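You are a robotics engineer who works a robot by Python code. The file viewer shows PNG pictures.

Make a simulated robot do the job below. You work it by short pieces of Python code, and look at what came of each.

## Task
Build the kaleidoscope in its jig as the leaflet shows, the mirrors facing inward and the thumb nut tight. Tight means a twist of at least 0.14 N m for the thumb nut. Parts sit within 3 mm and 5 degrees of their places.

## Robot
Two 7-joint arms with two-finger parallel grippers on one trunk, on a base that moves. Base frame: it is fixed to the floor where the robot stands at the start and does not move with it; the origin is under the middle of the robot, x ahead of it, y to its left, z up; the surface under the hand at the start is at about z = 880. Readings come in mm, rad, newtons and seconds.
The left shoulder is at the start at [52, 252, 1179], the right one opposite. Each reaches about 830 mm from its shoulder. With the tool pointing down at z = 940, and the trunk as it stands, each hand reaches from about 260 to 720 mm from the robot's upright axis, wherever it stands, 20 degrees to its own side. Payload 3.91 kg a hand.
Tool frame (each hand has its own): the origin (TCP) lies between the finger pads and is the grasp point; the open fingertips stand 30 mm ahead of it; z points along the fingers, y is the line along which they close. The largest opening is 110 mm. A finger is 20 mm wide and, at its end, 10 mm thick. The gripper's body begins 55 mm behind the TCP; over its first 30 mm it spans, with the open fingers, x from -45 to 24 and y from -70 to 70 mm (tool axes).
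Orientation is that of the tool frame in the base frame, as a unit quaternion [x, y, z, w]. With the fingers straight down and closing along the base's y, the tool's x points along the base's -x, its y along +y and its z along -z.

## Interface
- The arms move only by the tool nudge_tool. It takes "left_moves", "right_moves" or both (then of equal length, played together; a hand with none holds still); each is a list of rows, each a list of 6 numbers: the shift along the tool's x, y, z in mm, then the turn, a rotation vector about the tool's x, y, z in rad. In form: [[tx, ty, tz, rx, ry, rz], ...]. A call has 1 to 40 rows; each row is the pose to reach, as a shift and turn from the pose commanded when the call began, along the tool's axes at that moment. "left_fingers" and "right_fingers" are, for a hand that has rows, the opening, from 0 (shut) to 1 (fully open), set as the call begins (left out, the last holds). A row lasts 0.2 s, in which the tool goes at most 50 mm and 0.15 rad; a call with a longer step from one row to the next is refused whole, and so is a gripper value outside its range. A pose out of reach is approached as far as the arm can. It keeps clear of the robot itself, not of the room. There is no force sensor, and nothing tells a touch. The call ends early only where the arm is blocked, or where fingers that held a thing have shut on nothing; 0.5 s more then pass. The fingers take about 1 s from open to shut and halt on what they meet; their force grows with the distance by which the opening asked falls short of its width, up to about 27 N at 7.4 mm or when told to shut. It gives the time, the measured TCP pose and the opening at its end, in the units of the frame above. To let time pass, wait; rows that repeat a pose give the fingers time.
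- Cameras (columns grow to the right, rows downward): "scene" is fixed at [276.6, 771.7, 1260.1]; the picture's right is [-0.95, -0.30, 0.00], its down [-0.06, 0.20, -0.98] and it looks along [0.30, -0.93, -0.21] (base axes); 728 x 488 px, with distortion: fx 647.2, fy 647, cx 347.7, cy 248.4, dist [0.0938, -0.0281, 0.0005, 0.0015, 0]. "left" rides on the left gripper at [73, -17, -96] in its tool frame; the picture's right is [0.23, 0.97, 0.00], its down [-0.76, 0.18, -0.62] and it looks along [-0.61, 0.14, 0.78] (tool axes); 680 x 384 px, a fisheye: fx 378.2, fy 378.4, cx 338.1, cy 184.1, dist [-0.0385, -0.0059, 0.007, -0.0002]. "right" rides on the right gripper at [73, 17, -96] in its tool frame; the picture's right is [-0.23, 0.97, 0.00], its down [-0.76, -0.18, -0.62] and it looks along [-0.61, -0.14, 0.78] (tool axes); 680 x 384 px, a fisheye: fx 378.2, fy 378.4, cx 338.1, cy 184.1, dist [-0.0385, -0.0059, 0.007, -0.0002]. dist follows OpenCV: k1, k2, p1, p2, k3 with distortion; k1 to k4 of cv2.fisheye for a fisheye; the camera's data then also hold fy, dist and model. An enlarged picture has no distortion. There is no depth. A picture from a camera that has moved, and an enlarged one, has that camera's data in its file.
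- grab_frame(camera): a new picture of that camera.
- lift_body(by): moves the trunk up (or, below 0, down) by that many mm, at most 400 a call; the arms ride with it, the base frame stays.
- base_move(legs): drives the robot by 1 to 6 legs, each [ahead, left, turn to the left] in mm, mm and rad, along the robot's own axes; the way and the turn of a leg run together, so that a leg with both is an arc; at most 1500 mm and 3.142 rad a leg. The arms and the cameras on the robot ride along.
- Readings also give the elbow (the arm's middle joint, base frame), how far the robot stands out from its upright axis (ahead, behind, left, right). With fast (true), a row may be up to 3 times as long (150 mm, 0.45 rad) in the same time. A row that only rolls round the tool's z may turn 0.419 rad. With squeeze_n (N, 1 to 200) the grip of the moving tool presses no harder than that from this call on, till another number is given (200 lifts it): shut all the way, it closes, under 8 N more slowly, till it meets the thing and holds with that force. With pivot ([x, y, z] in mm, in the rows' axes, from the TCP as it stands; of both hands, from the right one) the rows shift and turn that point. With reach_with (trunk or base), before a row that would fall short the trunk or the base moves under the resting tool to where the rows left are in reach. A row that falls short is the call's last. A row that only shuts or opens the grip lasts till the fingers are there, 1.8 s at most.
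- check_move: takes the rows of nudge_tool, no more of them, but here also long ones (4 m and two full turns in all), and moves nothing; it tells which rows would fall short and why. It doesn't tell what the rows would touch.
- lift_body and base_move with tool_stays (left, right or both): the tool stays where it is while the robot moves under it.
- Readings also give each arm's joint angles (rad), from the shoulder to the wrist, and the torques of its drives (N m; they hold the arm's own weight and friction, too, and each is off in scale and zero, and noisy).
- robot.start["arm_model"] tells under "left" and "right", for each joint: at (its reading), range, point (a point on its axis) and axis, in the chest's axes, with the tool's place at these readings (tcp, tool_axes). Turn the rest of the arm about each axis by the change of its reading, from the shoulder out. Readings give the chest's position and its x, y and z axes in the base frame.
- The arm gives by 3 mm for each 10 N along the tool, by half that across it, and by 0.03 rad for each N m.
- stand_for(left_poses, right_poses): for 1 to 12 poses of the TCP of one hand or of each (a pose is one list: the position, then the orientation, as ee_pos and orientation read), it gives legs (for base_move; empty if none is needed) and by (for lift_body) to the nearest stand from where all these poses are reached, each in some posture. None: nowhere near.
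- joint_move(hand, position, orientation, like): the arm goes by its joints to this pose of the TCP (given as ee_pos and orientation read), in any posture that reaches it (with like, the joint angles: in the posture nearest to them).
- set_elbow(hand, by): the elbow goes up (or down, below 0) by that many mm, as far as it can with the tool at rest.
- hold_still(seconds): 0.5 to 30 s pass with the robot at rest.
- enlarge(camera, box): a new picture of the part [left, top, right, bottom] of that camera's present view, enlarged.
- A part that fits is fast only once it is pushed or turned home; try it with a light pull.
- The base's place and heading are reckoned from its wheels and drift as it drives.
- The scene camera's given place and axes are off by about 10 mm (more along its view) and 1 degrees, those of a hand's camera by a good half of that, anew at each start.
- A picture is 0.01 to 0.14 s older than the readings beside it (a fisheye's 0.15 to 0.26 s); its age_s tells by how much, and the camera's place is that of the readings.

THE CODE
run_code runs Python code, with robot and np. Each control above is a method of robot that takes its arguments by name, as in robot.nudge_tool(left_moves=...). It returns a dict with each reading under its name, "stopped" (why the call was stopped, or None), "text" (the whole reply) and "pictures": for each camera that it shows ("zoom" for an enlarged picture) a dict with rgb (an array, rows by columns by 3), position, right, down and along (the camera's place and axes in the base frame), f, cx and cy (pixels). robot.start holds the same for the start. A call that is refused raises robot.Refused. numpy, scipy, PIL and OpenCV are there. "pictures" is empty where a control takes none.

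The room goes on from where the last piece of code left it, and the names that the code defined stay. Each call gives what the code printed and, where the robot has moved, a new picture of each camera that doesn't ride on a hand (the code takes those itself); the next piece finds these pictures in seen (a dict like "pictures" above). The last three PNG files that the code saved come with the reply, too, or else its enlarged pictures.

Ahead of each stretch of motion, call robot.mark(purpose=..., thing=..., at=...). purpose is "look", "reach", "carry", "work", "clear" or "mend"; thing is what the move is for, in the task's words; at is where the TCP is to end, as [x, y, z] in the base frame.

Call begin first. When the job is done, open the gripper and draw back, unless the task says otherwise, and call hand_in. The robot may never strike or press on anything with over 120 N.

Request:
begin()

```text
The code runs in /workdir/runs/start0.
time: 0.0
left_ee_pos: [293.6, 58.3, 1289.8]
left_orientation: [-0.001, 1.0, 0.0, 0.0]
left_finger_gap: 110.1
left_joint angles: [2.498, 0.349, -1.154, 1.862, -0.869, 1.925, -1.384]
left_joint torques: [13.86, 0.93, 6.03, -5.08, 0.02, -0.08, 0.05]
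left_elbow: [322.6, 342.6, 1354.9]
right_ee_pos: [422.8, -265.0, 1212.1]
right_orientation: [0.0, 1.0, 0.0, 0.0]
right_finger_gap: 109.8
right_joint angles: [2.313, 0.894, -1.323, 1.855, 1.958, -1.995, 1.073]
right_joint torques: [9.29, -3.14, 4.29, -1.29, 0.04, 0.09, -0.08]
right_elbow: [266.3, -491.7, 1265.6]
trunk travel left (down, up): [-438.0, 76.0]
robot x, y, heading: [0.6, -0.2, 0.003]
stands out: [472.0, 280.0, 408.0, 566.0]
chest position: [35.0, 0.6, 1187.1]
chest axes: [[0.9251, 0.0, -0.3798], [0.0, 1.0, 0.0], [0.3798, 0.0, 0.9251]]
at 0 s; pictures: scene
```

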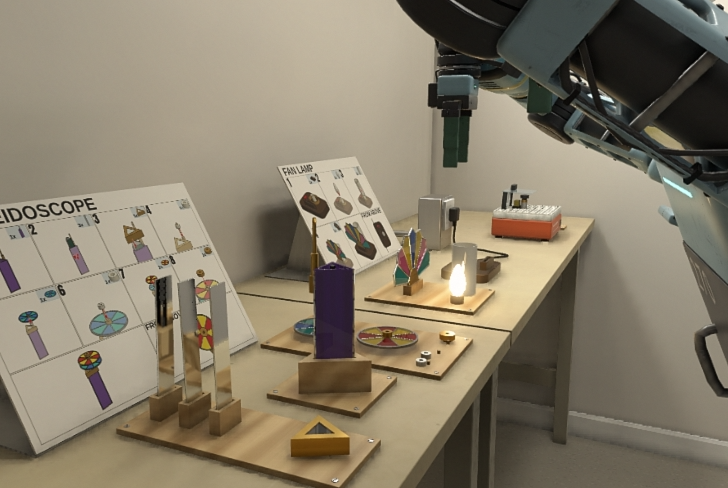

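```python
from PIL import Image
import cv2
print(robot.start.keys())
print(robot.start['arm_model'])
def save(p,name): Image.fromarray(p['rgb']).save(name)
r=robot.enlarge(camera='scene',box=[0,170,270,460]); print(r['text']); save(r['pictures']['zoom'],'a.png')
r=robot.grab_frame(camera='left'); print(r['text']); save(r['pictures']['left'],'l.png'); print({k:v for k,v in r['pictures']['left'].items() if k!='rgb'})
r=robot.grab_frame(camera='right'); save(r['pictures']['right'],'r.png')
```

```text
dict_keys(['stopped', 'text', 'time', 'left_ee_pos', 'left_orientation', 'left_finger_gap', 'left_joint angles', 'left_joint torques', 'left_elbow', 'right_ee_pos', 'right_orientation', 'right_finger_gap', 'right_joint angles', 'right_joint torques', 'right_elbow', 'trunk travel left (down, up)', 'robot x, y, heading', 'stands out', 'chest position', 'chest axes', 'pictures', 'arm_model'])
{'left': {'at': [2.49687, 0.34924, -1.15401, 1.86192, -0.86882, 1.92527, -1.38492], 'range': [[-1.15192, 2.96706], [-0.40143, 2.56563], [-2.56563, 2.56563], [0.03491, 2.51327], [-2.86234, 2.86234], [-2.00713, 2.00713], [-3.00197, 3.00197]], 'point': [[20.0, 182.0, 0.0], [20.0, 252.0, 0.0], [76.4, 286.2, 75.0], [203.9, 340.1, 264.7], [190.2, 252.0, 315.8], [129.3, 59.5, 369.5], [150.2, 59.4, 318.6]], 'axis': [[0.0, -1.0, 0.0], [-0.7993, 0.0, 0.601], [-0.5647, -0.3422, -0.751], [0.8141, -0.3803, -0.4388], [0.2919, 0.9213, -0.257], [0.909, -0.1837, 0.3741], [-0.3803, 0.0017, 0.9249]], 'slides': [False, False, False, False, False, False, False], 'tcp': [201.5, 59.2, 193.8], 'tool_axes': [[-0.9249, -0.0012, -0.3803], [-0.0005, 1.0, -0.002], [0.3803, -0.0017, -0.9249]]}, 'right': {'at': [2.31186, 0.89431, -1.32261, 1.85563, 1.95843, -1.99456, 1.0739], 'range': [[-1.15192, 2.96706], [-0.40143, 2.56563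], [-2.56563, 2.56563], [0.03491, 2.51327], [-2.86234, 2.86234], [-2.00713, 2.00713], [-3.00197, 3.00197]], 'point': [[20.0, -182.0, 0.0], [20.0, -252.0, 0.0], [66.1, -329.9, 42.2], [185.5, -493.3, 161.4], [226.3, -431.9, 233.0], [277.7, -264.4, 346.8], [298.6, -264.5, 295.9]], 'axis': [[0.0, -1.0, 0.0], [0.6751, 0.0, -0.7377], [0.4618, -0.7798, 0.4226], [-0.7958, -0.1538, 0.5858], [0.2462, 0.8015, 0.545], [0.813, -0.4769, 0.334], [0.3797, -0.0007, -0.9251]], 'slides': [False, False, False, False, False, False, False], 'tcp': [349.8, -264.6, 171.0], 'tool_axes': [[-0.9251, 0.0003, -0.3797], [0.0005, 1.0, -0.0005], [0.3797, -0.0007, -0.9251]]}}
1.69 times; it has an f, cx and cy of its own
taken
{'position': array([ 222. ,   41.7, 1384.4]), 'right': array([-0.229 ,  0.9735, -0.0029]), 'down': array([0.7606, 0.1808, 0.6236]), 'along': array([ 0.6075,  0.1406, -0.7817]), 'f': 378.2, 'cx': 338.1, 'cy': 184.1, 'fy': 378.4, 'dist': array([-0.0385, -0.0059,  0.007 , -0.0002]), 'model': 'fisheye', 'age_s': 0.261}
at 0 s; pictures: a.png, l.png, r.png
```

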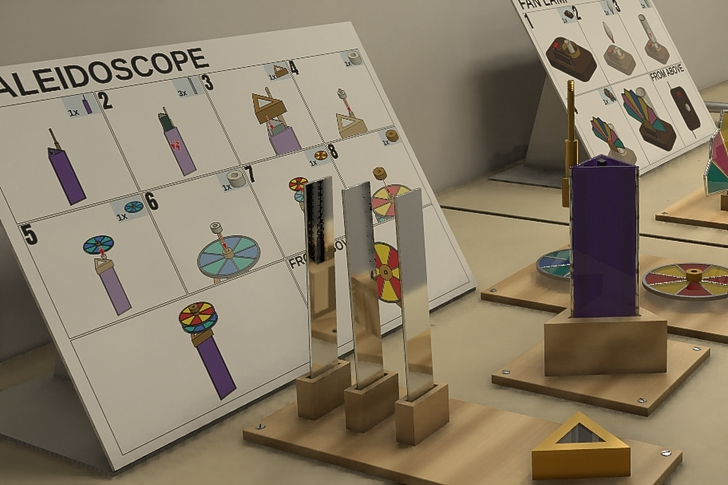

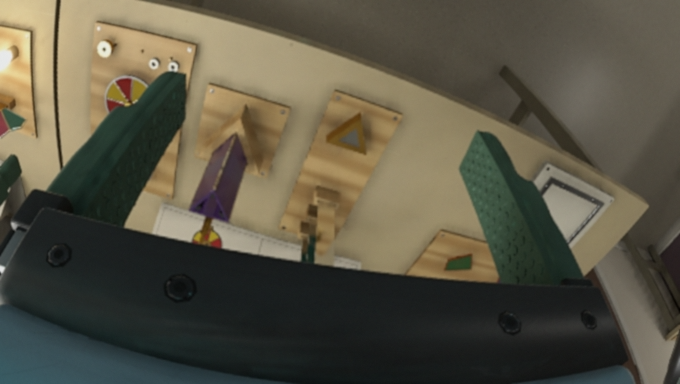

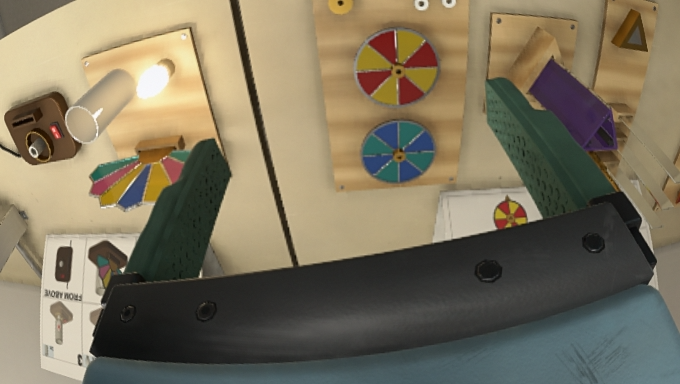

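```python
L0=robot.grab_frame(camera='left')['pictures']['left']; R0=robot.grab_frame(camera='right')['pictures']['right']; S0=robot.grab_frame(camera='scene')['pictures']['scene']
def zoom(cam,box,name=None):
    r=robot.enlarge(camera=cam,box=[int(b) for b in box]); p=r['pictures']['zoom']
    if name: save(p,name)
    return p
p=zoom('scene',[0,205,120,295],'a.png')
p=zoom('scene',[90,190,210,280],'b.png')
p=zoom('scene',[0,275,140,375],'c.png')
print({k:v for k,v in p.items() if k!='rgb'},p['rgb'].shape)
print({k:v for k,v in S0.items() if k!='rgb'})
```

```text
{'position': array([ 276.6,  771.7, 1260.1]), 'right': array([-0.9525, -0.3047,  0.    ]), 'down': array([-0.0643,  0.2011, -0.9775]), 'along': array([ 0.2978, -0.931 , -0.2111]), 'f': 3167.6, 'cx': 1699.4, 'cy': -127.0, 'age_s': 0.092} (485, 728, 3)
{'position': array([ 276.6,  771.7, 1260.1]), 'right': array([-0.9525, -0.3047,  0.    ]), 'down': array([-0.0643,  0.2011, -0.9775]), 'along': array([ 0.2978, -0.931 , -0.2111]), 'f': 647.2, 'cx': 347.7, 'cy': 248.4, 'fy': 647.0, 'dist': array([ 0.0938, -0.0281,  0.0005,  0.0015,  0.    ]), 'model': 'radial', 'age_s': 0.092}
at 0 s; pictures: a.png, b.png, c.png
```

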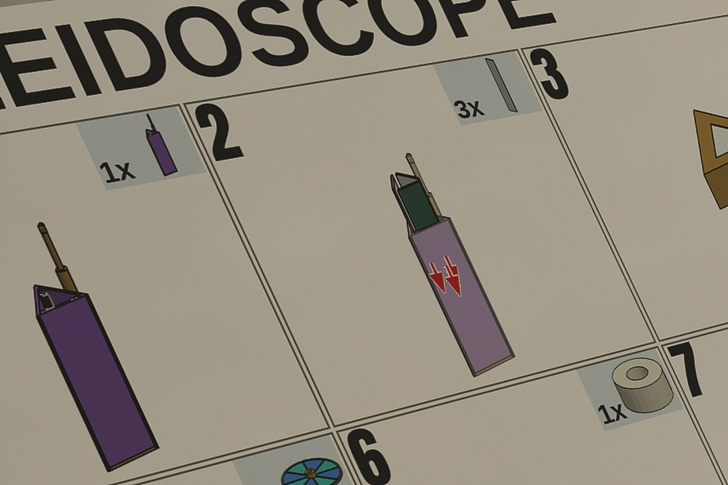

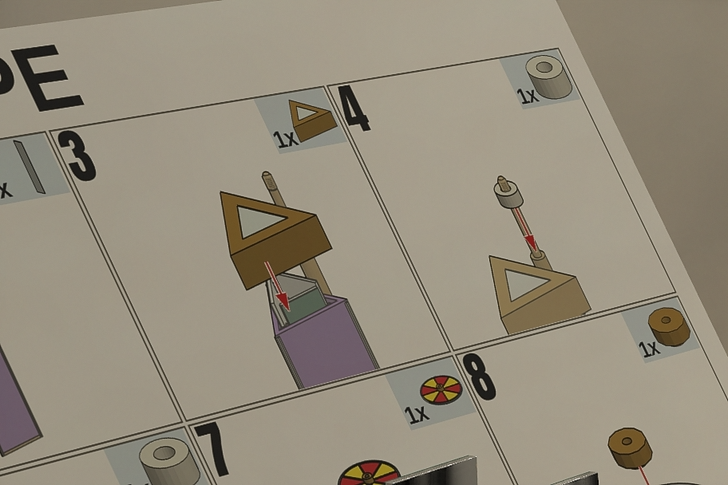

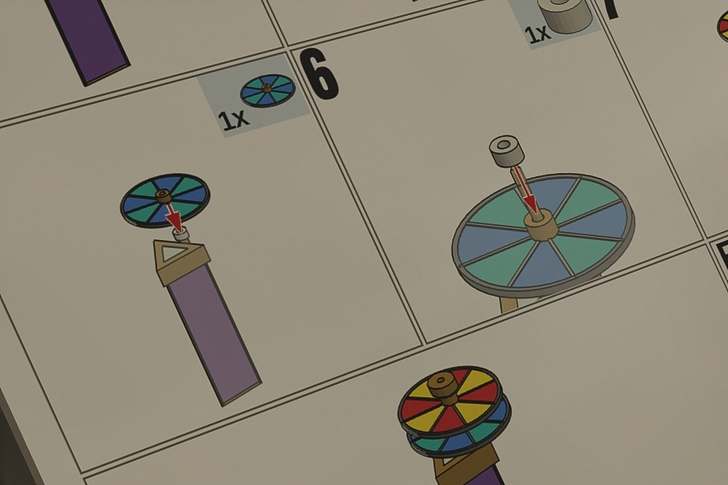

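```python
p=zoom('scene',[115,240,245,330],'a.png')
p=zoom('scene',[40,335,160,420],'b.png')
p=zoom('scene',[150,295,260,370],'c.png')
```

```text
at 0 s; pictures: a.png, b.png, c.png
```

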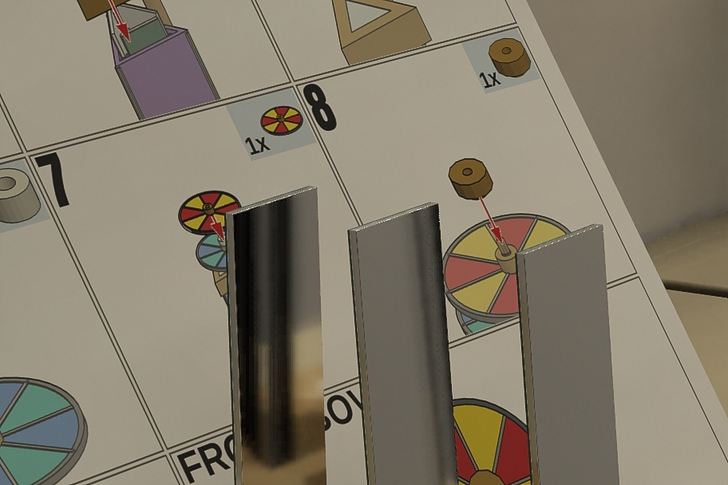

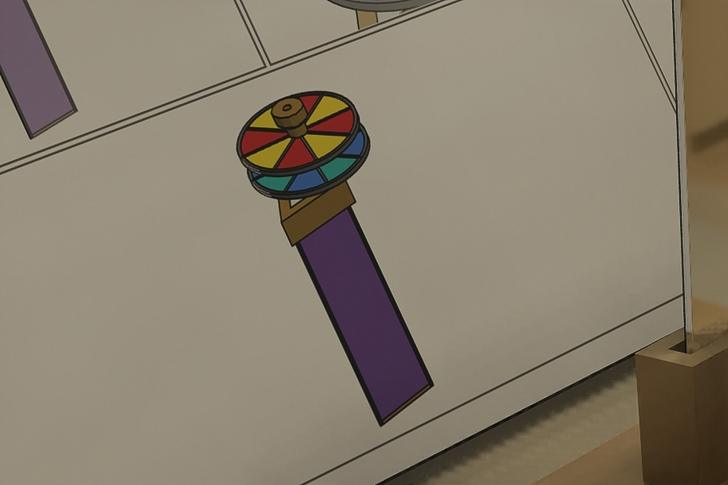

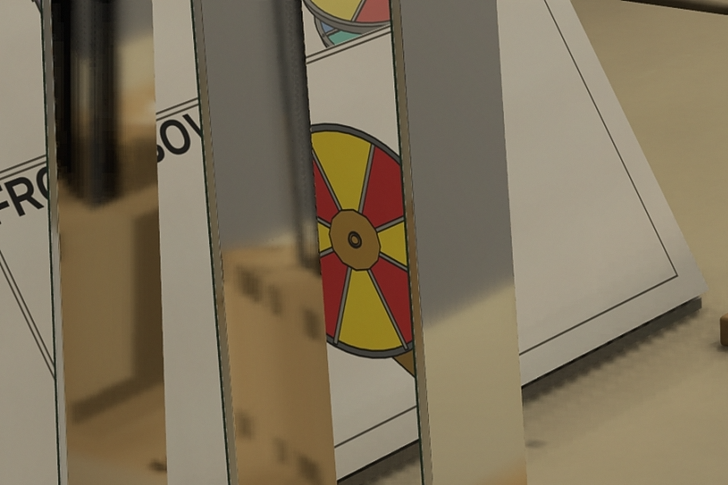

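```python
p=zoom('scene',[255,205,405,305],'a.png')
p=zoom('scene',[345,305,480,390],'b.png')
p=zoom('scene',[100,265,340,445],'c.png')
```

```text
at 0 s; pictures: a.png, b.png, c.png
```

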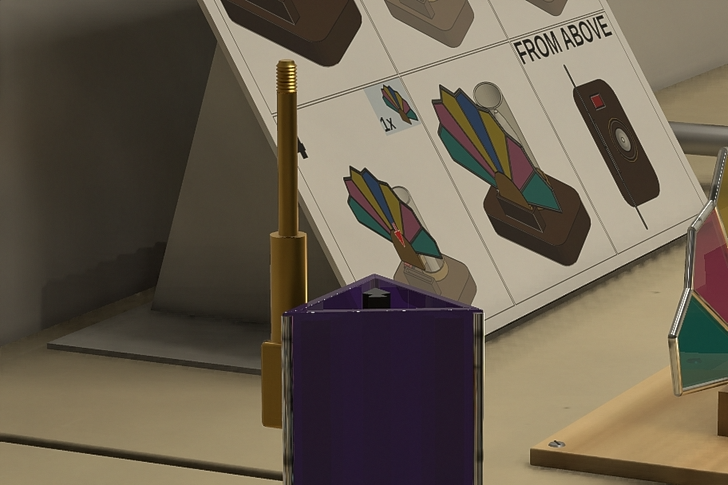

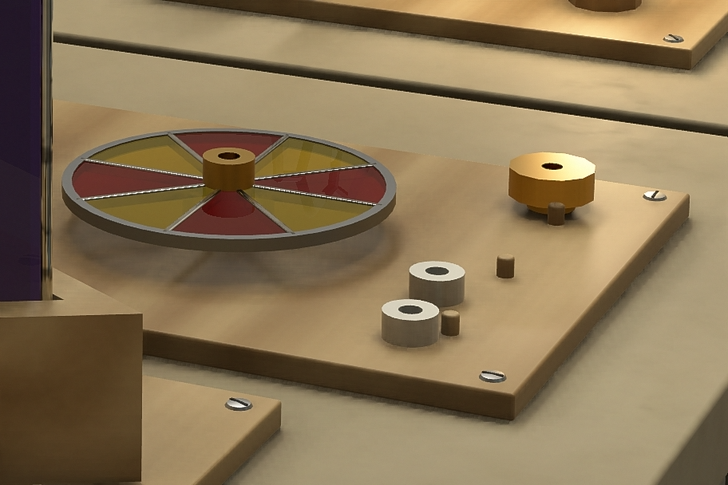

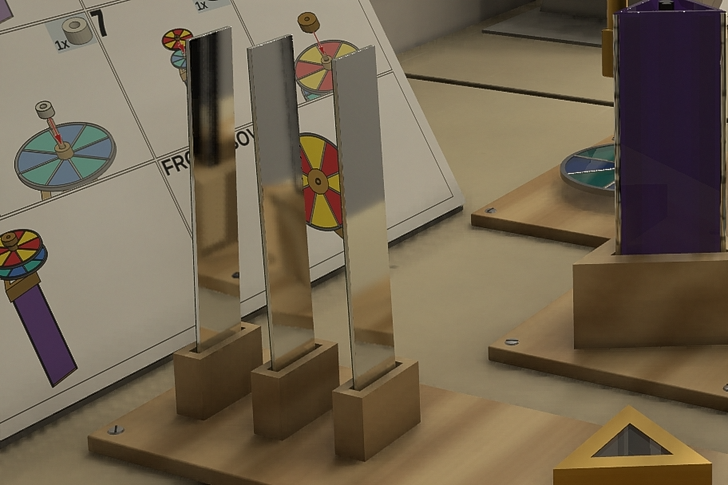

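```python
ZL1=zoom('left',[180,70,300,250],'a.png')
ZL2=zoom('left',[270,85,410,270],'b.png')
ZL3=zoom('left',[80,15,210,125],'c.png')
for p in (ZL1,ZL2,ZL3): print({k:v for k,v in p.items() if k!='rgb'},p['rgb'].shape)
```

```text
{'position': array([ 222. ,   41.7, 1384.4]), 'right': array([-0.229 ,  0.9735, -0.0029]), 'down': array([0.7606, 0.1808, 0.6236]), 'along': array([ 0.6075,  0.1406, -0.7817]), 'f': 1296.5, 'cx': 707.3, 'cy': 434.8, 'age_s': 0.261} (680, 680, 3)
{'position': array([ 222. ,   41.7, 1384.4]), 'right': array([-0.229 ,  0.9735, -0.0029]), 'down': array([0.7606, 0.1808, 0.6236]), 'along': array([ 0.6075,  0.1406, -0.7817]), 'f': 1341.0, 'cx': 332.7, 'cy': 365.3, 'age_s': 0.261} (680, 680, 3)
{'position': array([ 222. ,   41.7, 1384.4]), 'right': array([-0.229 ,  0.9735, -0.0029]), 'down': array([0.7606, 0.1808, 0.6236]), 'along': array([ 0.6075,  0.1406, -0.7817]), 'f': 1185.4, 'cx': 1103.5, 'cy': 799.0, 'age_s': 0.261} (680, 680, 3)
at 0 s; pictures: a.png, b.png, c.png
```

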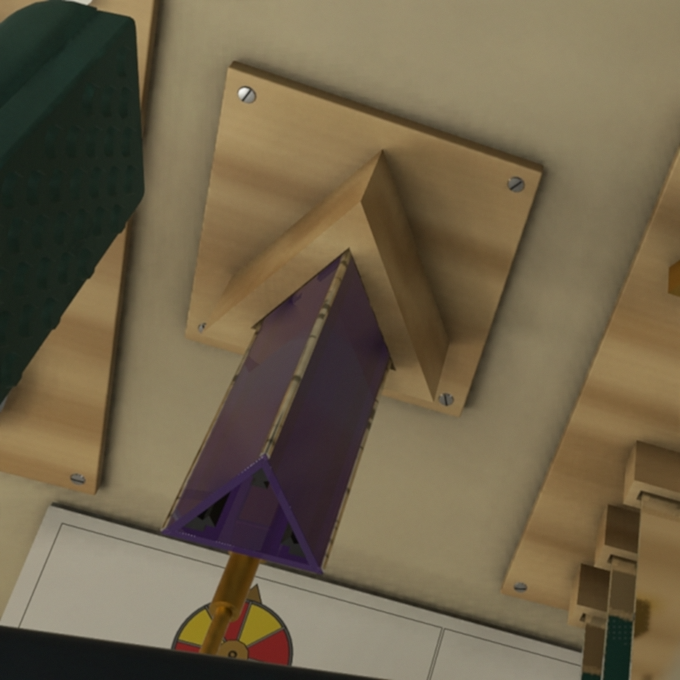

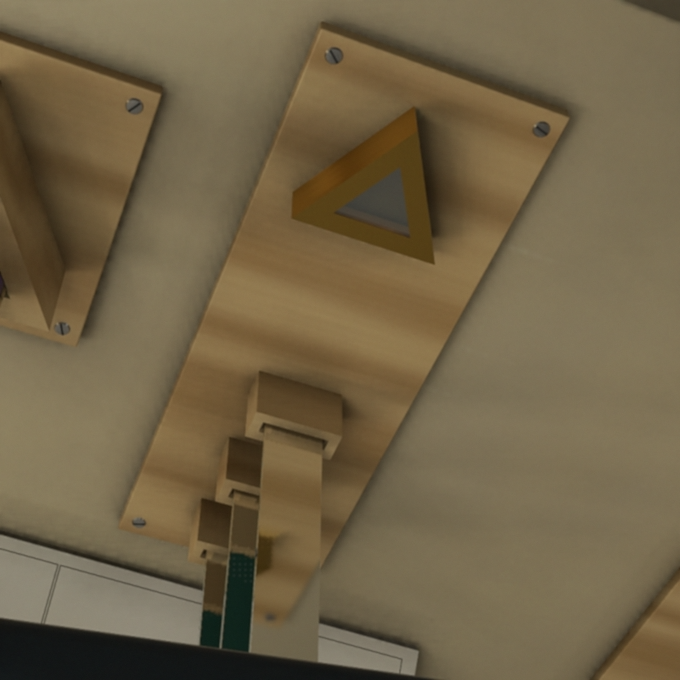

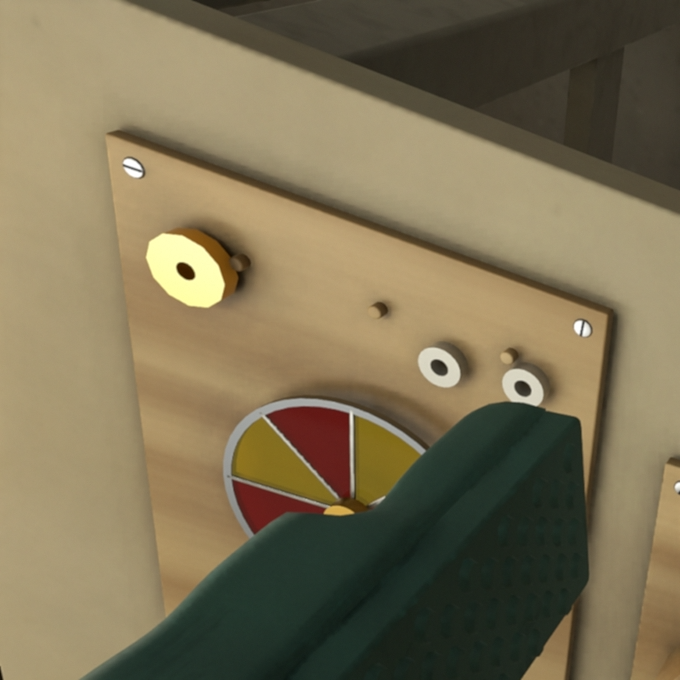

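```python
ZR1=zoom('right',[480,0,680,200],'a.png')
ZR2=zoom('right',[310,0,480,195],'b.png')
ZR3=zoom('right',[560,90,680,210],'c.png')
for p in (ZR1,ZR2,ZR3): print({k:v for k,v in p.items() if k!='rgb'},p['rgb'].shape)
```

```text
{'position': array([ 350.3, -247.3, 1307.8]), 'right': array([2.294e-01, 9.734e-01, 7.000e-04]), 'down': array([ 0.7608, -0.1797,  0.6236]), 'along': array([ 0.6071, -0.1425, -0.7817]), 'f': 558.7, 'cx': -221.9, 'cy': 564.9, 'age_s': 0.222} (680, 680, 3)
{'position': array([ 350.3, -247.3, 1307.8]), 'right': array([2.294e-01, 9.734e-01, 7.000e-04]), 'down': array([ 0.7608, -0.1797,  0.6236]), 'along': array([ 0.6071, -0.1425, -0.7817]), 'f': 1132.5, 'cx': 137.2, 'cy': 645.4, 'age_s': 0.222} (680, 680, 3)
{'position': array([ 350.3, -247.3, 1307.8]), 'right': array([2.294e-01, 9.734e-01, 7.000e-04]), 'down': array([ 0.7608, -0.1797,  0.6236]), 'along': array([ 0.6071, -0.1425, -0.7817]), 'f': 923.6, 'cx': -626.5, 'cy': 471.9, 'age_s': 0.222} (680, 680, 3)
at 0 s; pictures: a.png, b.png, c.png
```

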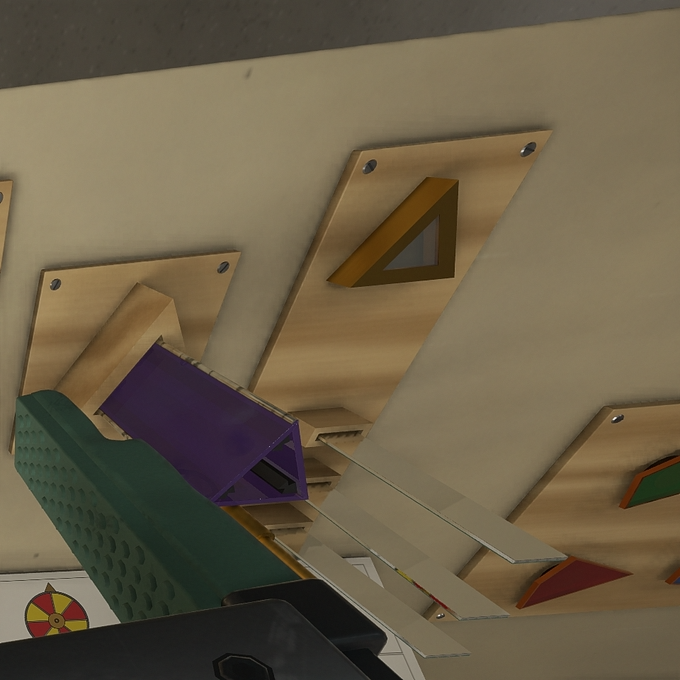

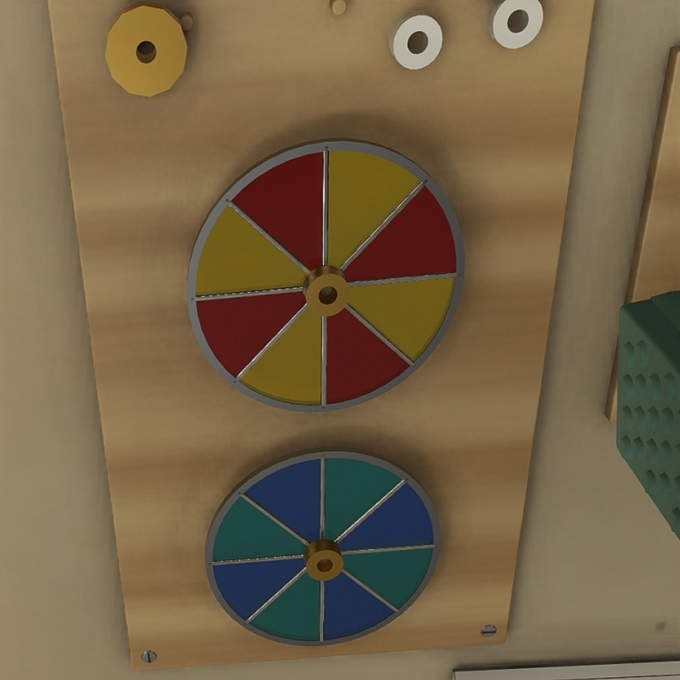

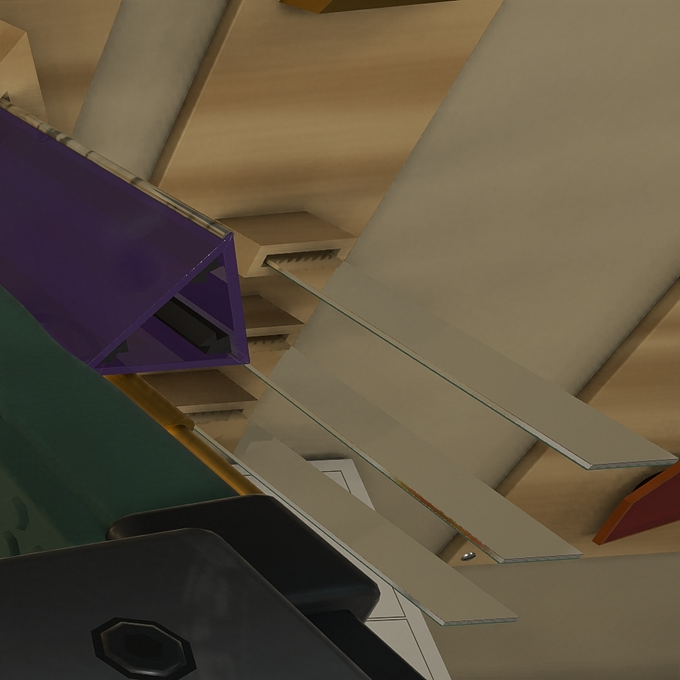

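```python
ZS1=zoom('scene',[300,245,370,290],'a.png')
ZS2=zoom('scene',[275,405,365,465],'b.png')
ZS3=zoom('scene',[50,228,100,262],'c.png')
for p in (ZS1,ZS2,ZS3): print({k:v for k,v in p.items() if k!='rgb'},p['rgb'].shape)
```

```text
{'position': array([ 276.6,  771.7, 1260.1]), 'right': array([-0.9525, -0.3047,  0.    ]), 'down': array([-0.0643,  0.2011, -0.9775]), 'along': array([ 0.2978, -0.931 , -0.2111]), 'f': 6733.9, 'cx': 496.2, 'cy': 44.0, 'age_s': 0.092} (485, 728, 3)
{'position': array([ 276.6,  771.7, 1260.1]), 'right': array([-0.9525, -0.3047,  0.    ]), 'down': array([-0.0643,  0.2011, -0.9775]), 'along': array([ 0.2978, -0.931 , -0.2111]), 'f': 5266.8, 'cx': 588.5, 'cy': -1262.8, 'age_s': 0.092} (485, 728, 3)
{'position': array([ 276.6,  771.7, 1260.1]), 'right': array([-0.9525, -0.3047,  0.    ]), 'down': array([-0.0643,  0.2011, -0.9775]), 'along': array([ 0.2978, -0.931 , -0.2111]), 'f': 9349.1, 'cx': 4249.5, 'cy': 292.1, 'age_s': 0.092} (485, 728, 3)
at 0 s; pictures: a.png, b.png, c.png
```

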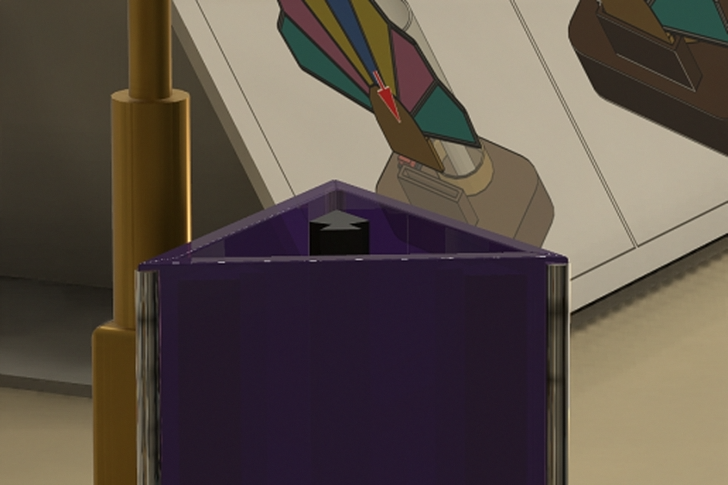

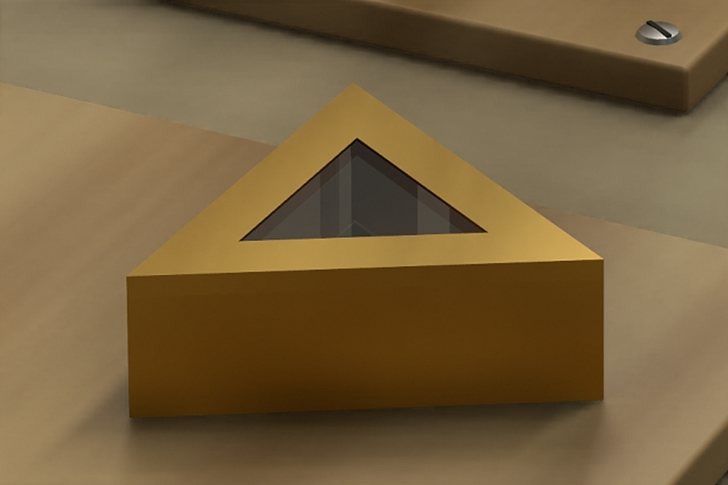

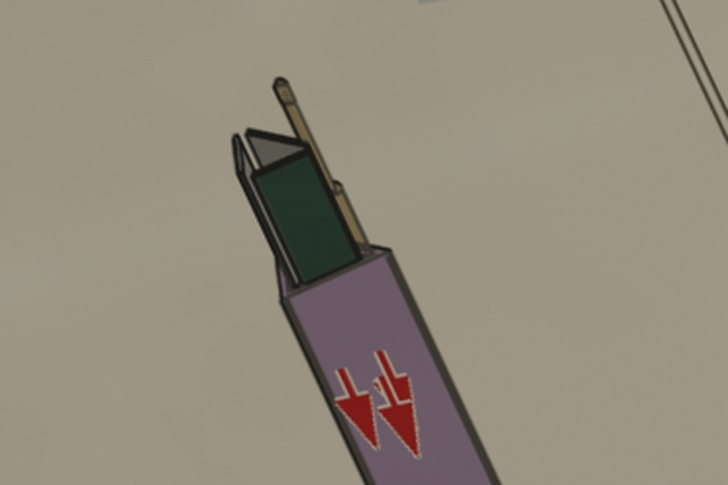

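```python
from scipy.spatial.transform import Rotation as Rot
from scipy.optimize import least_squares
np.set_printoptions(precision=2,suppress=True,linewidth=150)
def camR(p):
    M=np.array([p['right'],p['down'],p['along']]).T
    u,s,vt=np.linalg.svd(M); return u@vt
def norm_xy(p,uv):
    uv=np.array(uv,float).reshape(-1,1,2)
    K=np.array([[p['f'],0,p['cx']],[0,p.get('fy',p['f']),p['cy']],[0,0,1]])
    m=p.get('model')
    if m=='fisheye': return cv2.fisheye.undistortPoints(uv,K,np.array(p['dist'])).reshape(-1,2)
    if m=='radial': return cv2.undistortPoints(uv,K,np.array(p['dist'])).reshape(-1,2)
    return ((uv.reshape(-1,2)-K[:2,2])/[K[0,0],K[1,1]])
def projc(p,Xc):
    Xc=np.atleast_2d(Xc).astype(float)
    K=np.array([[p['f'],0,p['cx']],[0,p.get('fy',p['f']),p['cy']],[0,0,1]])
    m=p.get('model')
    if m=='fisheye': return cv2.fisheye.projectPoints(Xc.reshape(-1,1,3),np.zeros(3),np.zeros(3),K,np.array(p['dist']))[0].reshape(-1,2)
    if m=='radial': return cv2.projectPoints(Xc.reshape(-1,1,3),np.zeros(3),np.zeros(3),K,np.array(p['dist']))[0].reshape(-1,2)
    return Xc[:,:2]/Xc[:,2:]*[K[0,0],K[1,1]]+K[:2,2]
def pose0(p): return np.array(p['position'],float),camR(p)
pose=pose0
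def ray(p,uv):
    c,R=pose(p); xy=norm_xy(p,uv)[0]; d=R@np.array([xy[0],xy[1],1]); return c,d/np.linalg.norm(d)
def proj(p,X):
    c,R=pose(p); return projc(p,(np.atleast_2d(X)-c)@R)
def tri(obs):
    A=np.zeros((3,3));b=np.zeros(3);rs=[ray(p,uv) for p,uv in obs]
    for c,d in rs:
        M=np.eye(3)-np.outer(d,d);A+=M;b+=M@c
    X=np.linalg.solve(A,b)
    return X,np.array([np.linalg.norm(np.cross(X-c,d)) for c,d in rs])
def onz(p,uv,z):
    c,d=ray(p,uv); return c+d*(z-c[2])/d[2]
print('J1',tri([(ZL1,(247,95)),(ZR1,(55,285))]))
print('J2',tri([(ZL1,(516,184)),(ZR1,(223,267)),(ZS2,(658,32))]))
print('tube near',tri([(ZL1,(264,456)),(ZR3,(231,233)),(ZS1,(570,257))]))
print('tube +y',tri([(ZL1,(323,573)),(ZR3,(249,362)),(ZS1,(137,264))]))
print('tube -y',tri([(ZL1,(163,533)),(ZR3,(84,373)),(ZS1,(335,180))]))
print('cap near',tri([(ZL2,(419,133)),(ZR1,(458,180)),(ZS2,(604,259))]))
print('cap +y',tri([(ZL2,(435,264)),(ZR1,(455,277)),(ZS2,(127,277))]))
print('cap -y',tri([(ZL2,(292,217)),(ZR1,(351,287)),(ZS2,(353,83))]))
print('nut',tri([(ZL3,(185,271)),(ZR2,(146,51))]))
print('sp1',tri([(ZL3,(439,367)),(ZR2,(418,42))]))
print('sp2',tri([(ZL3,(523,388)),(ZR2,(518,21))]))
print('red',tri([(S0,(387.5,331)),(ZR2,(328,295))]))
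print('m1 -y',tri([(S0,(223,282)),(ZR3,(589,467))]))
print('m1 +y',tri([(S0,(208,286.5)),(ZR3,(677,461))]))
print('m2 -y',tri([(S0,(193.5,278)),(ZR3,(501,560))]))
print('m3 -y',tri([(S0,(171,275)),(ZR3,(444,623))]))
```

```text
J1 (array([475.29, -87.59, 899.55]), array([1.78, 1.78]))
J2 (array([498.99,  26.15, 882.09]), array([5.85, 4.88, 4.43]))
tube near (array([ 520.9 ,  -33.93, 1053.08]), array([5.59, 5.02, 4.28]))
tube +y (array([ 572.05,  -12.46, 1052.53]), array([5.53, 5.01, 3.98]))
tube -y (array([ 563.2 ,  -65.4 , 1053.63]), array([7.22, 5.94, 5.03]))
cap near (array([473.09, 138.42, 903.34]), array([3.96, 3.58, 3.68]))
cap +y (array([533.22, 163.04, 903.17]), array([4.59, 4.06, 3.96]))
cap -y (array([524.12,  98.32, 903.1 ]), array([5.27, 4.53, 4.14]))
nut (array([ 420.83, -262.48,  920.06]), array([2.88, 2.88]))
sp1 (array([ 439.93, -178.95,  911.41]), array([2.47, 2.47]))
sp2 (array([ 441.65, -147.79,  909.72]), array([2.37, 2.37]))
red (array([ 522.53, -215.03,  901.35]), array([1.01, 1.01]))
m1 -y (array([ 639.14,  115.33, 1059.61]), array([1.59, 1.59]))
m1 +y (array([ 642.86,  142.58, 1060.56]), array([2.21, 2.21]))
m2 -y (array([ 682.61,  108.25, 1059.52]), array([1.22, 1.22]))
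m3 -y (array([ 716.56,  103.45, 1059.64]), array([0.95, 0.95]))
at 0 s; pictures: none, as the robot has not moved
```

```python
PICS={}
def Z(cam,cx,cy,w,key,name=None):
    h=w*485/728 if cam=='scene' else w
    W,H=(728,488) if cam=='scene' else (680,384)
    l=min(max(cx-w/2,0),W-w); t=min(max(cy-h/2,0),H-h)
    p=zoom(cam,[round(l),round(t),round(l+w),round(t+h)],name); p['cam']=cam; PICS[key]=p; return p
for k,p in dict(ZL1=ZL1,ZL2=ZL2,ZL3=ZL3,L0=L0).items(): p['cam']='left'; PICS[k]=p
for k,p in dict(ZR1=ZR1,ZR2=ZR2,ZR3=ZR3,R0=R0).items(): p['cam']='right'; PICS[k]=p
for k,p in dict(ZS1=ZS1,ZS2=ZS2,S0=S0).items(): p['cam']='scene'; PICS[k]=p
Z('left',210,207,50,'Lt0','a.png'); Z('right',600,135,44,'Rt0','b.png'); Z('scene',138,243,56,'Sleaf3','c.png');
print(robot.start['text'])
```

```text
time: 0.0
left_ee_pos: [293.6, 58.3, 1289.8]
left_orientation: [-0.001, 1.0, 0.0, 0.0]
left_finger_gap: 110.1
left_joint angles: [2.498, 0.349, -1.154, 1.862, -0.869, 1.925, -1.384]
left_joint torques: [13.86, 0.93, 6.03, -5.08, 0.02, -0.08, 0.05]
left_elbow: [322.6, 342.6, 1354.9]
right_ee_pos: [422.8, -265.0, 1212.1]
right_orientation: [0.0, 1.0, 0.0, 0.0]
right_finger_gap: 109.8
right_joint angles: [2.313, 0.894, -1.323, 1.855, 1.958, -1.995, 1.073]
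right_joint torques: [9.29, -3.14, 4.29, -1.29, 0.04, 0.09, -0.08]
right_elbow: [266.3, -491.7, 1265.6]
trunk travel left (down, up): [-438.0, 76.0]
robot x, y, heading: [0.6, -0.2, 0.003]
stands out: [472.0, 280.0, 408.0, 566.0]
chest position: [35.0, 0.6, 1187.1]
chest axes: [[0.9251, 0.0, -0.3798], [0.0, 1.0, 0.0], [0.3798, 0.0, 0.9251]]
at 0 s; pictures: a.png, b.png, c.png
```

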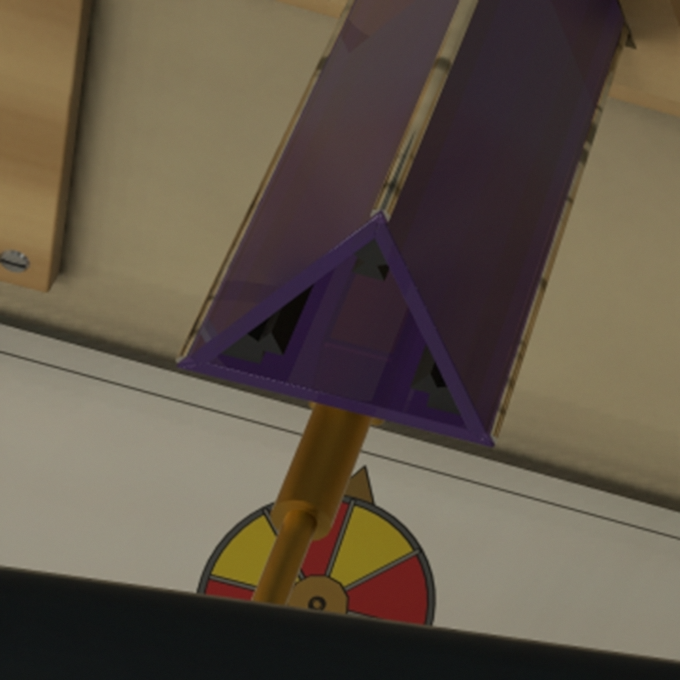

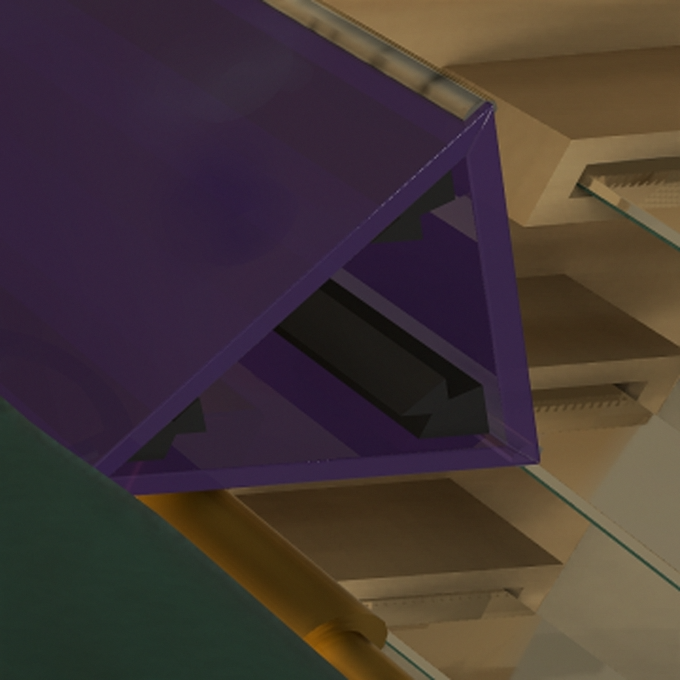

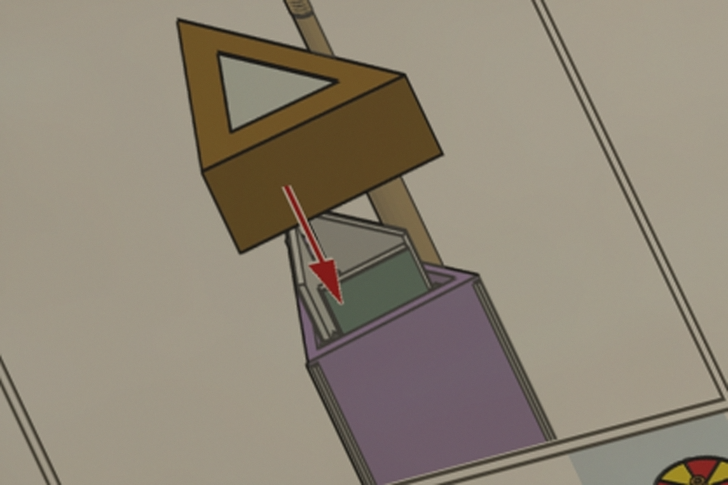

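```python
Z('scene',456,125,150,'Sfr0','a.png'); Z('right',520,115,113,'Rf0p','b.png'); Z('right',200,175,113,'Rf0m','c.png');
```

```text
at 0 s; pictures: a.png, b.png, c.png
```

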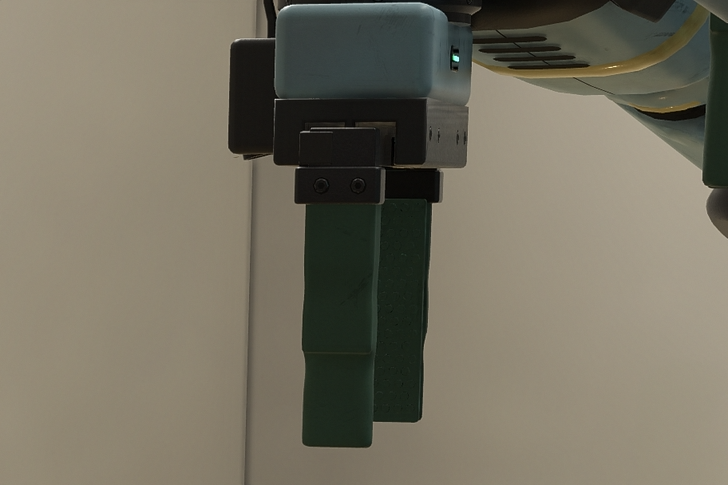

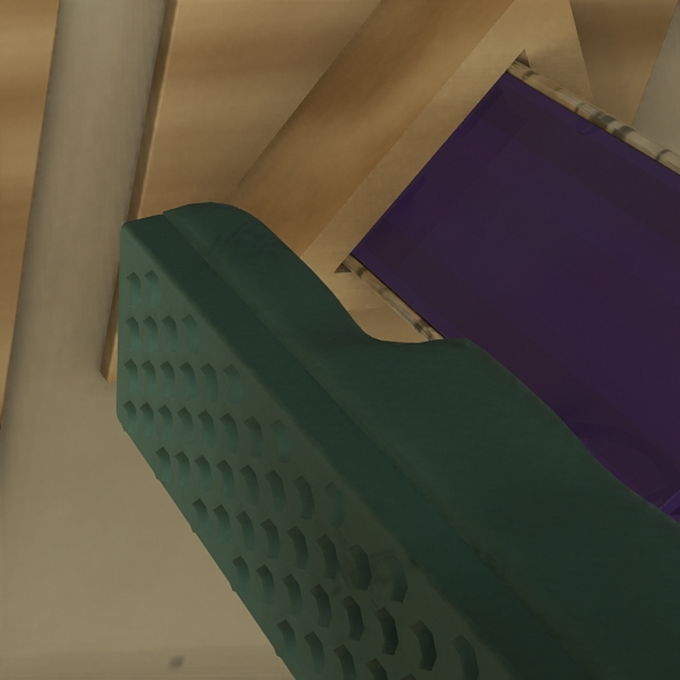

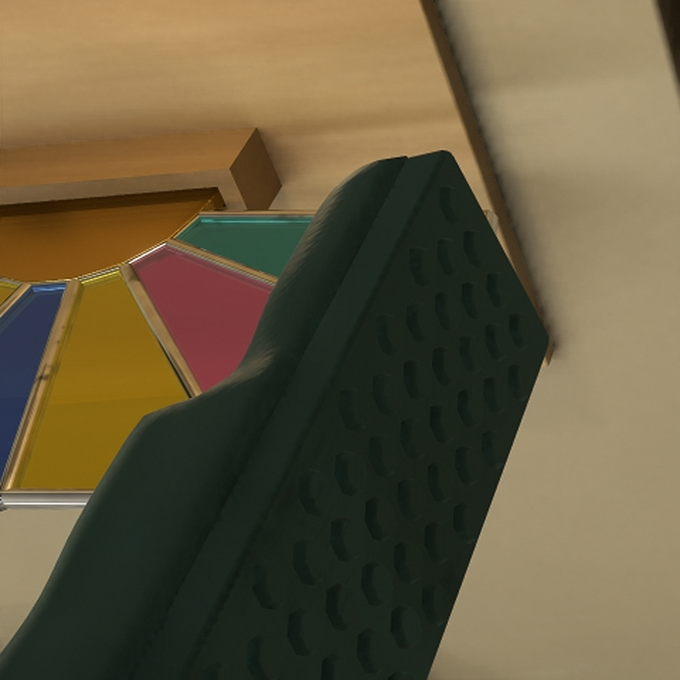

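```python
Z('scene',590,360,280,'Sfloor','a.png'); Z('left',495,170,113,'Lf0p','b.png'); Z('left',155,110,113,'Lf0m','c.png');
```

```text
at 0 s; pictures: a.png, b.png, c.png
```

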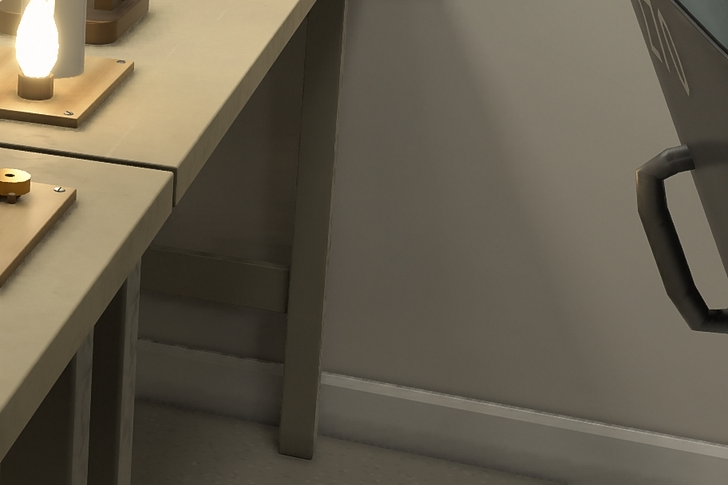

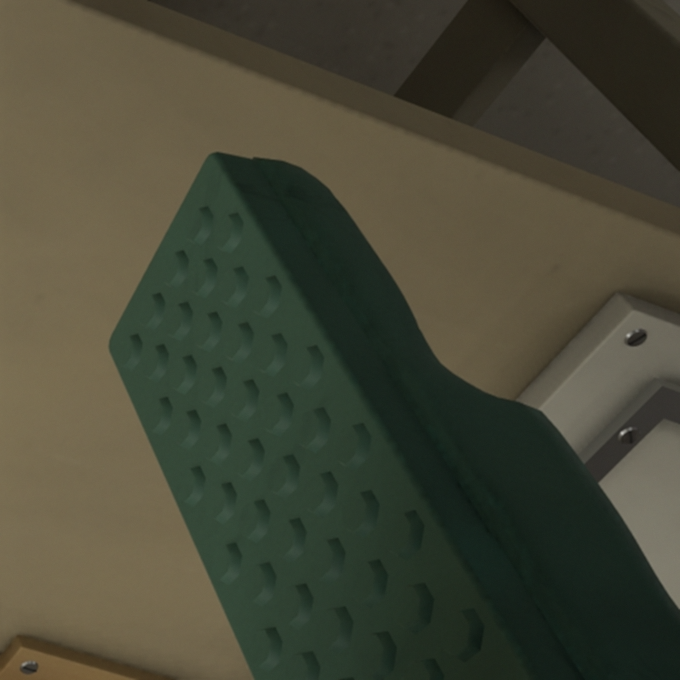

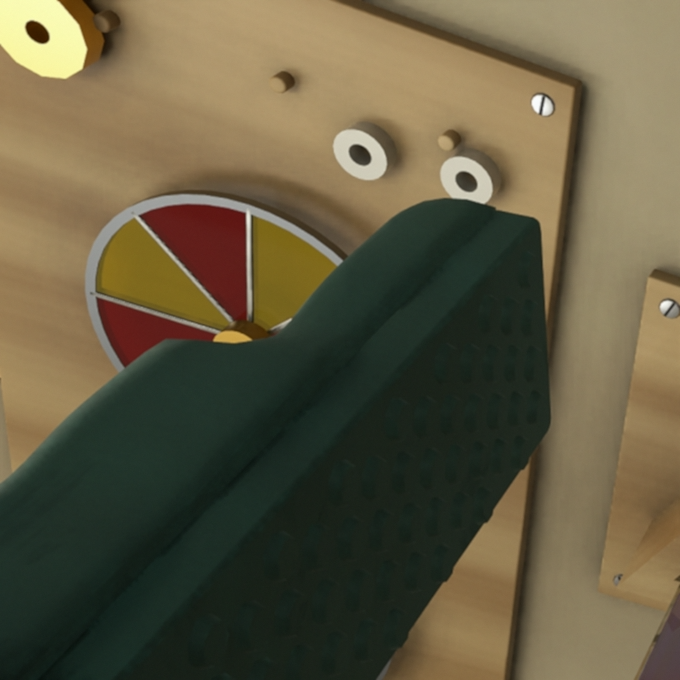

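```python
ST0=robot.start
def toolpose(st,h): return np.array(st[h+'_ee_pos'],float),Rot.from_quat(st[h+'_orientation']).as_matrix()
for k,p in PICS.items(): p['st']=ST0
def onplane(p,uv,P,n):
    c,d=ray(p,uv); return c+d*((P-c)@n)/(d@n)
for key,h,pts in [('Rf0p','right',[(120,223),(163,211),(215,202),(250,213),(320,280),(365,335),(400,344),(465,338),(550,410),(620,475),(679,520)]),('Rf0m','right',[(449,149),(408,156),(375,162),(335,190),(280,280),(250,350),(230,376),(143,416),(70,540),(0,655)]),('Lf0p','left',[(214,151),(255,157),(300,167),(400,300),(440,365),(540,408),(679,610)]),('Lf0m','left',[(540,217),(495,208),(420,202),(290,332),(165,340),(0,485)])]:
    t,R=toolpose(ST0,h)
    print(key,[tuple(((onplane(PICS[key],uv,t+R[:,0]*10,R[:,0])-t)@R)[1:].round(1)) for uv in pts])
print(ST0['left_ee_pos'],ST0['left_orientation'],repr(L0['position']),L0['right'].tolist())
Z('scene',330,385,150,'Sj','a.png'); Z('scene',370,345,230,'Sw','b.png'); Z('scene',250,420,290,'Sm','c.png');
```

```text
Rf0p [(np.float64(60.4), np.float64(31.5)), (np.float64(64.1), np.float64(32.0)), (np.float64(68.2), np.float64(31.6)), (np.float64(69.7), np.float64(28.3)), (np.float64(69.7), np.float64(15.0)), (np.float64(69.0), np.float64(6.0)), (np.float64(70.5), np.float64(4.0)), (np.float64(74.3), np.float64(3.1)), (np.float64(74.5), np.float64(-7.3)), (np.float64(74.3), np.float64(-15.3)), (np.float64(74.6), np.float64(-20.4))]
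Rf0m [(np.float64(-47.9), np.float64(29.2)), (np.float64(-51.4), np.float64(29.5)), (np.float64(-54.2), np.float64(29.7)), (np.float64(-56.5), np.float64(26.5)), (np.float64(-56.7), np.float64(14.8)), (np.float64(-55.8), np.float64(6.3)), (np.float64(-56.3), np.float64(3.6)), (np.float64(-61.5), np.float64(0.9)), (np.float64(-61.2), np.float64(-11.1)), (np.float64(-61.1), np.float64(-20.6))]
Lf0p [(np.float64(58.9), np.float64(39.2)), (np.float64(63.0), np.float64(39.7)), (np.float64(67.3), np.float64(39.7)), (np.float64(68.4), np.float64(19.8)), (np.float64(68.0), np.float64(11.2)), (np.float64(74.8), np.float64(8.0)), (np.float64(74.2), np.float64(-13.2))]
Lf0m [(np.float64(-62.9), np.float64(36.3)), (np.float64(-66.6), np.float64(36.2)), (np.float64(-72.2), np.float64(34.2)), (np.float64(-71.2), np.float64(8.6)), (np.float64(-77.5), np.float64(4.1)), (np.float64(-76.8), np.float64(-15.6))]
[293.6, 58.3, 1289.8] [-0.001, 1.0, 0.0, 0.0] array([ 222. ,   41.7, 1384.4]) [-0.229, 0.9735, -0.0029]
at 0 s; pictures: a.png, b.png, c.png
```

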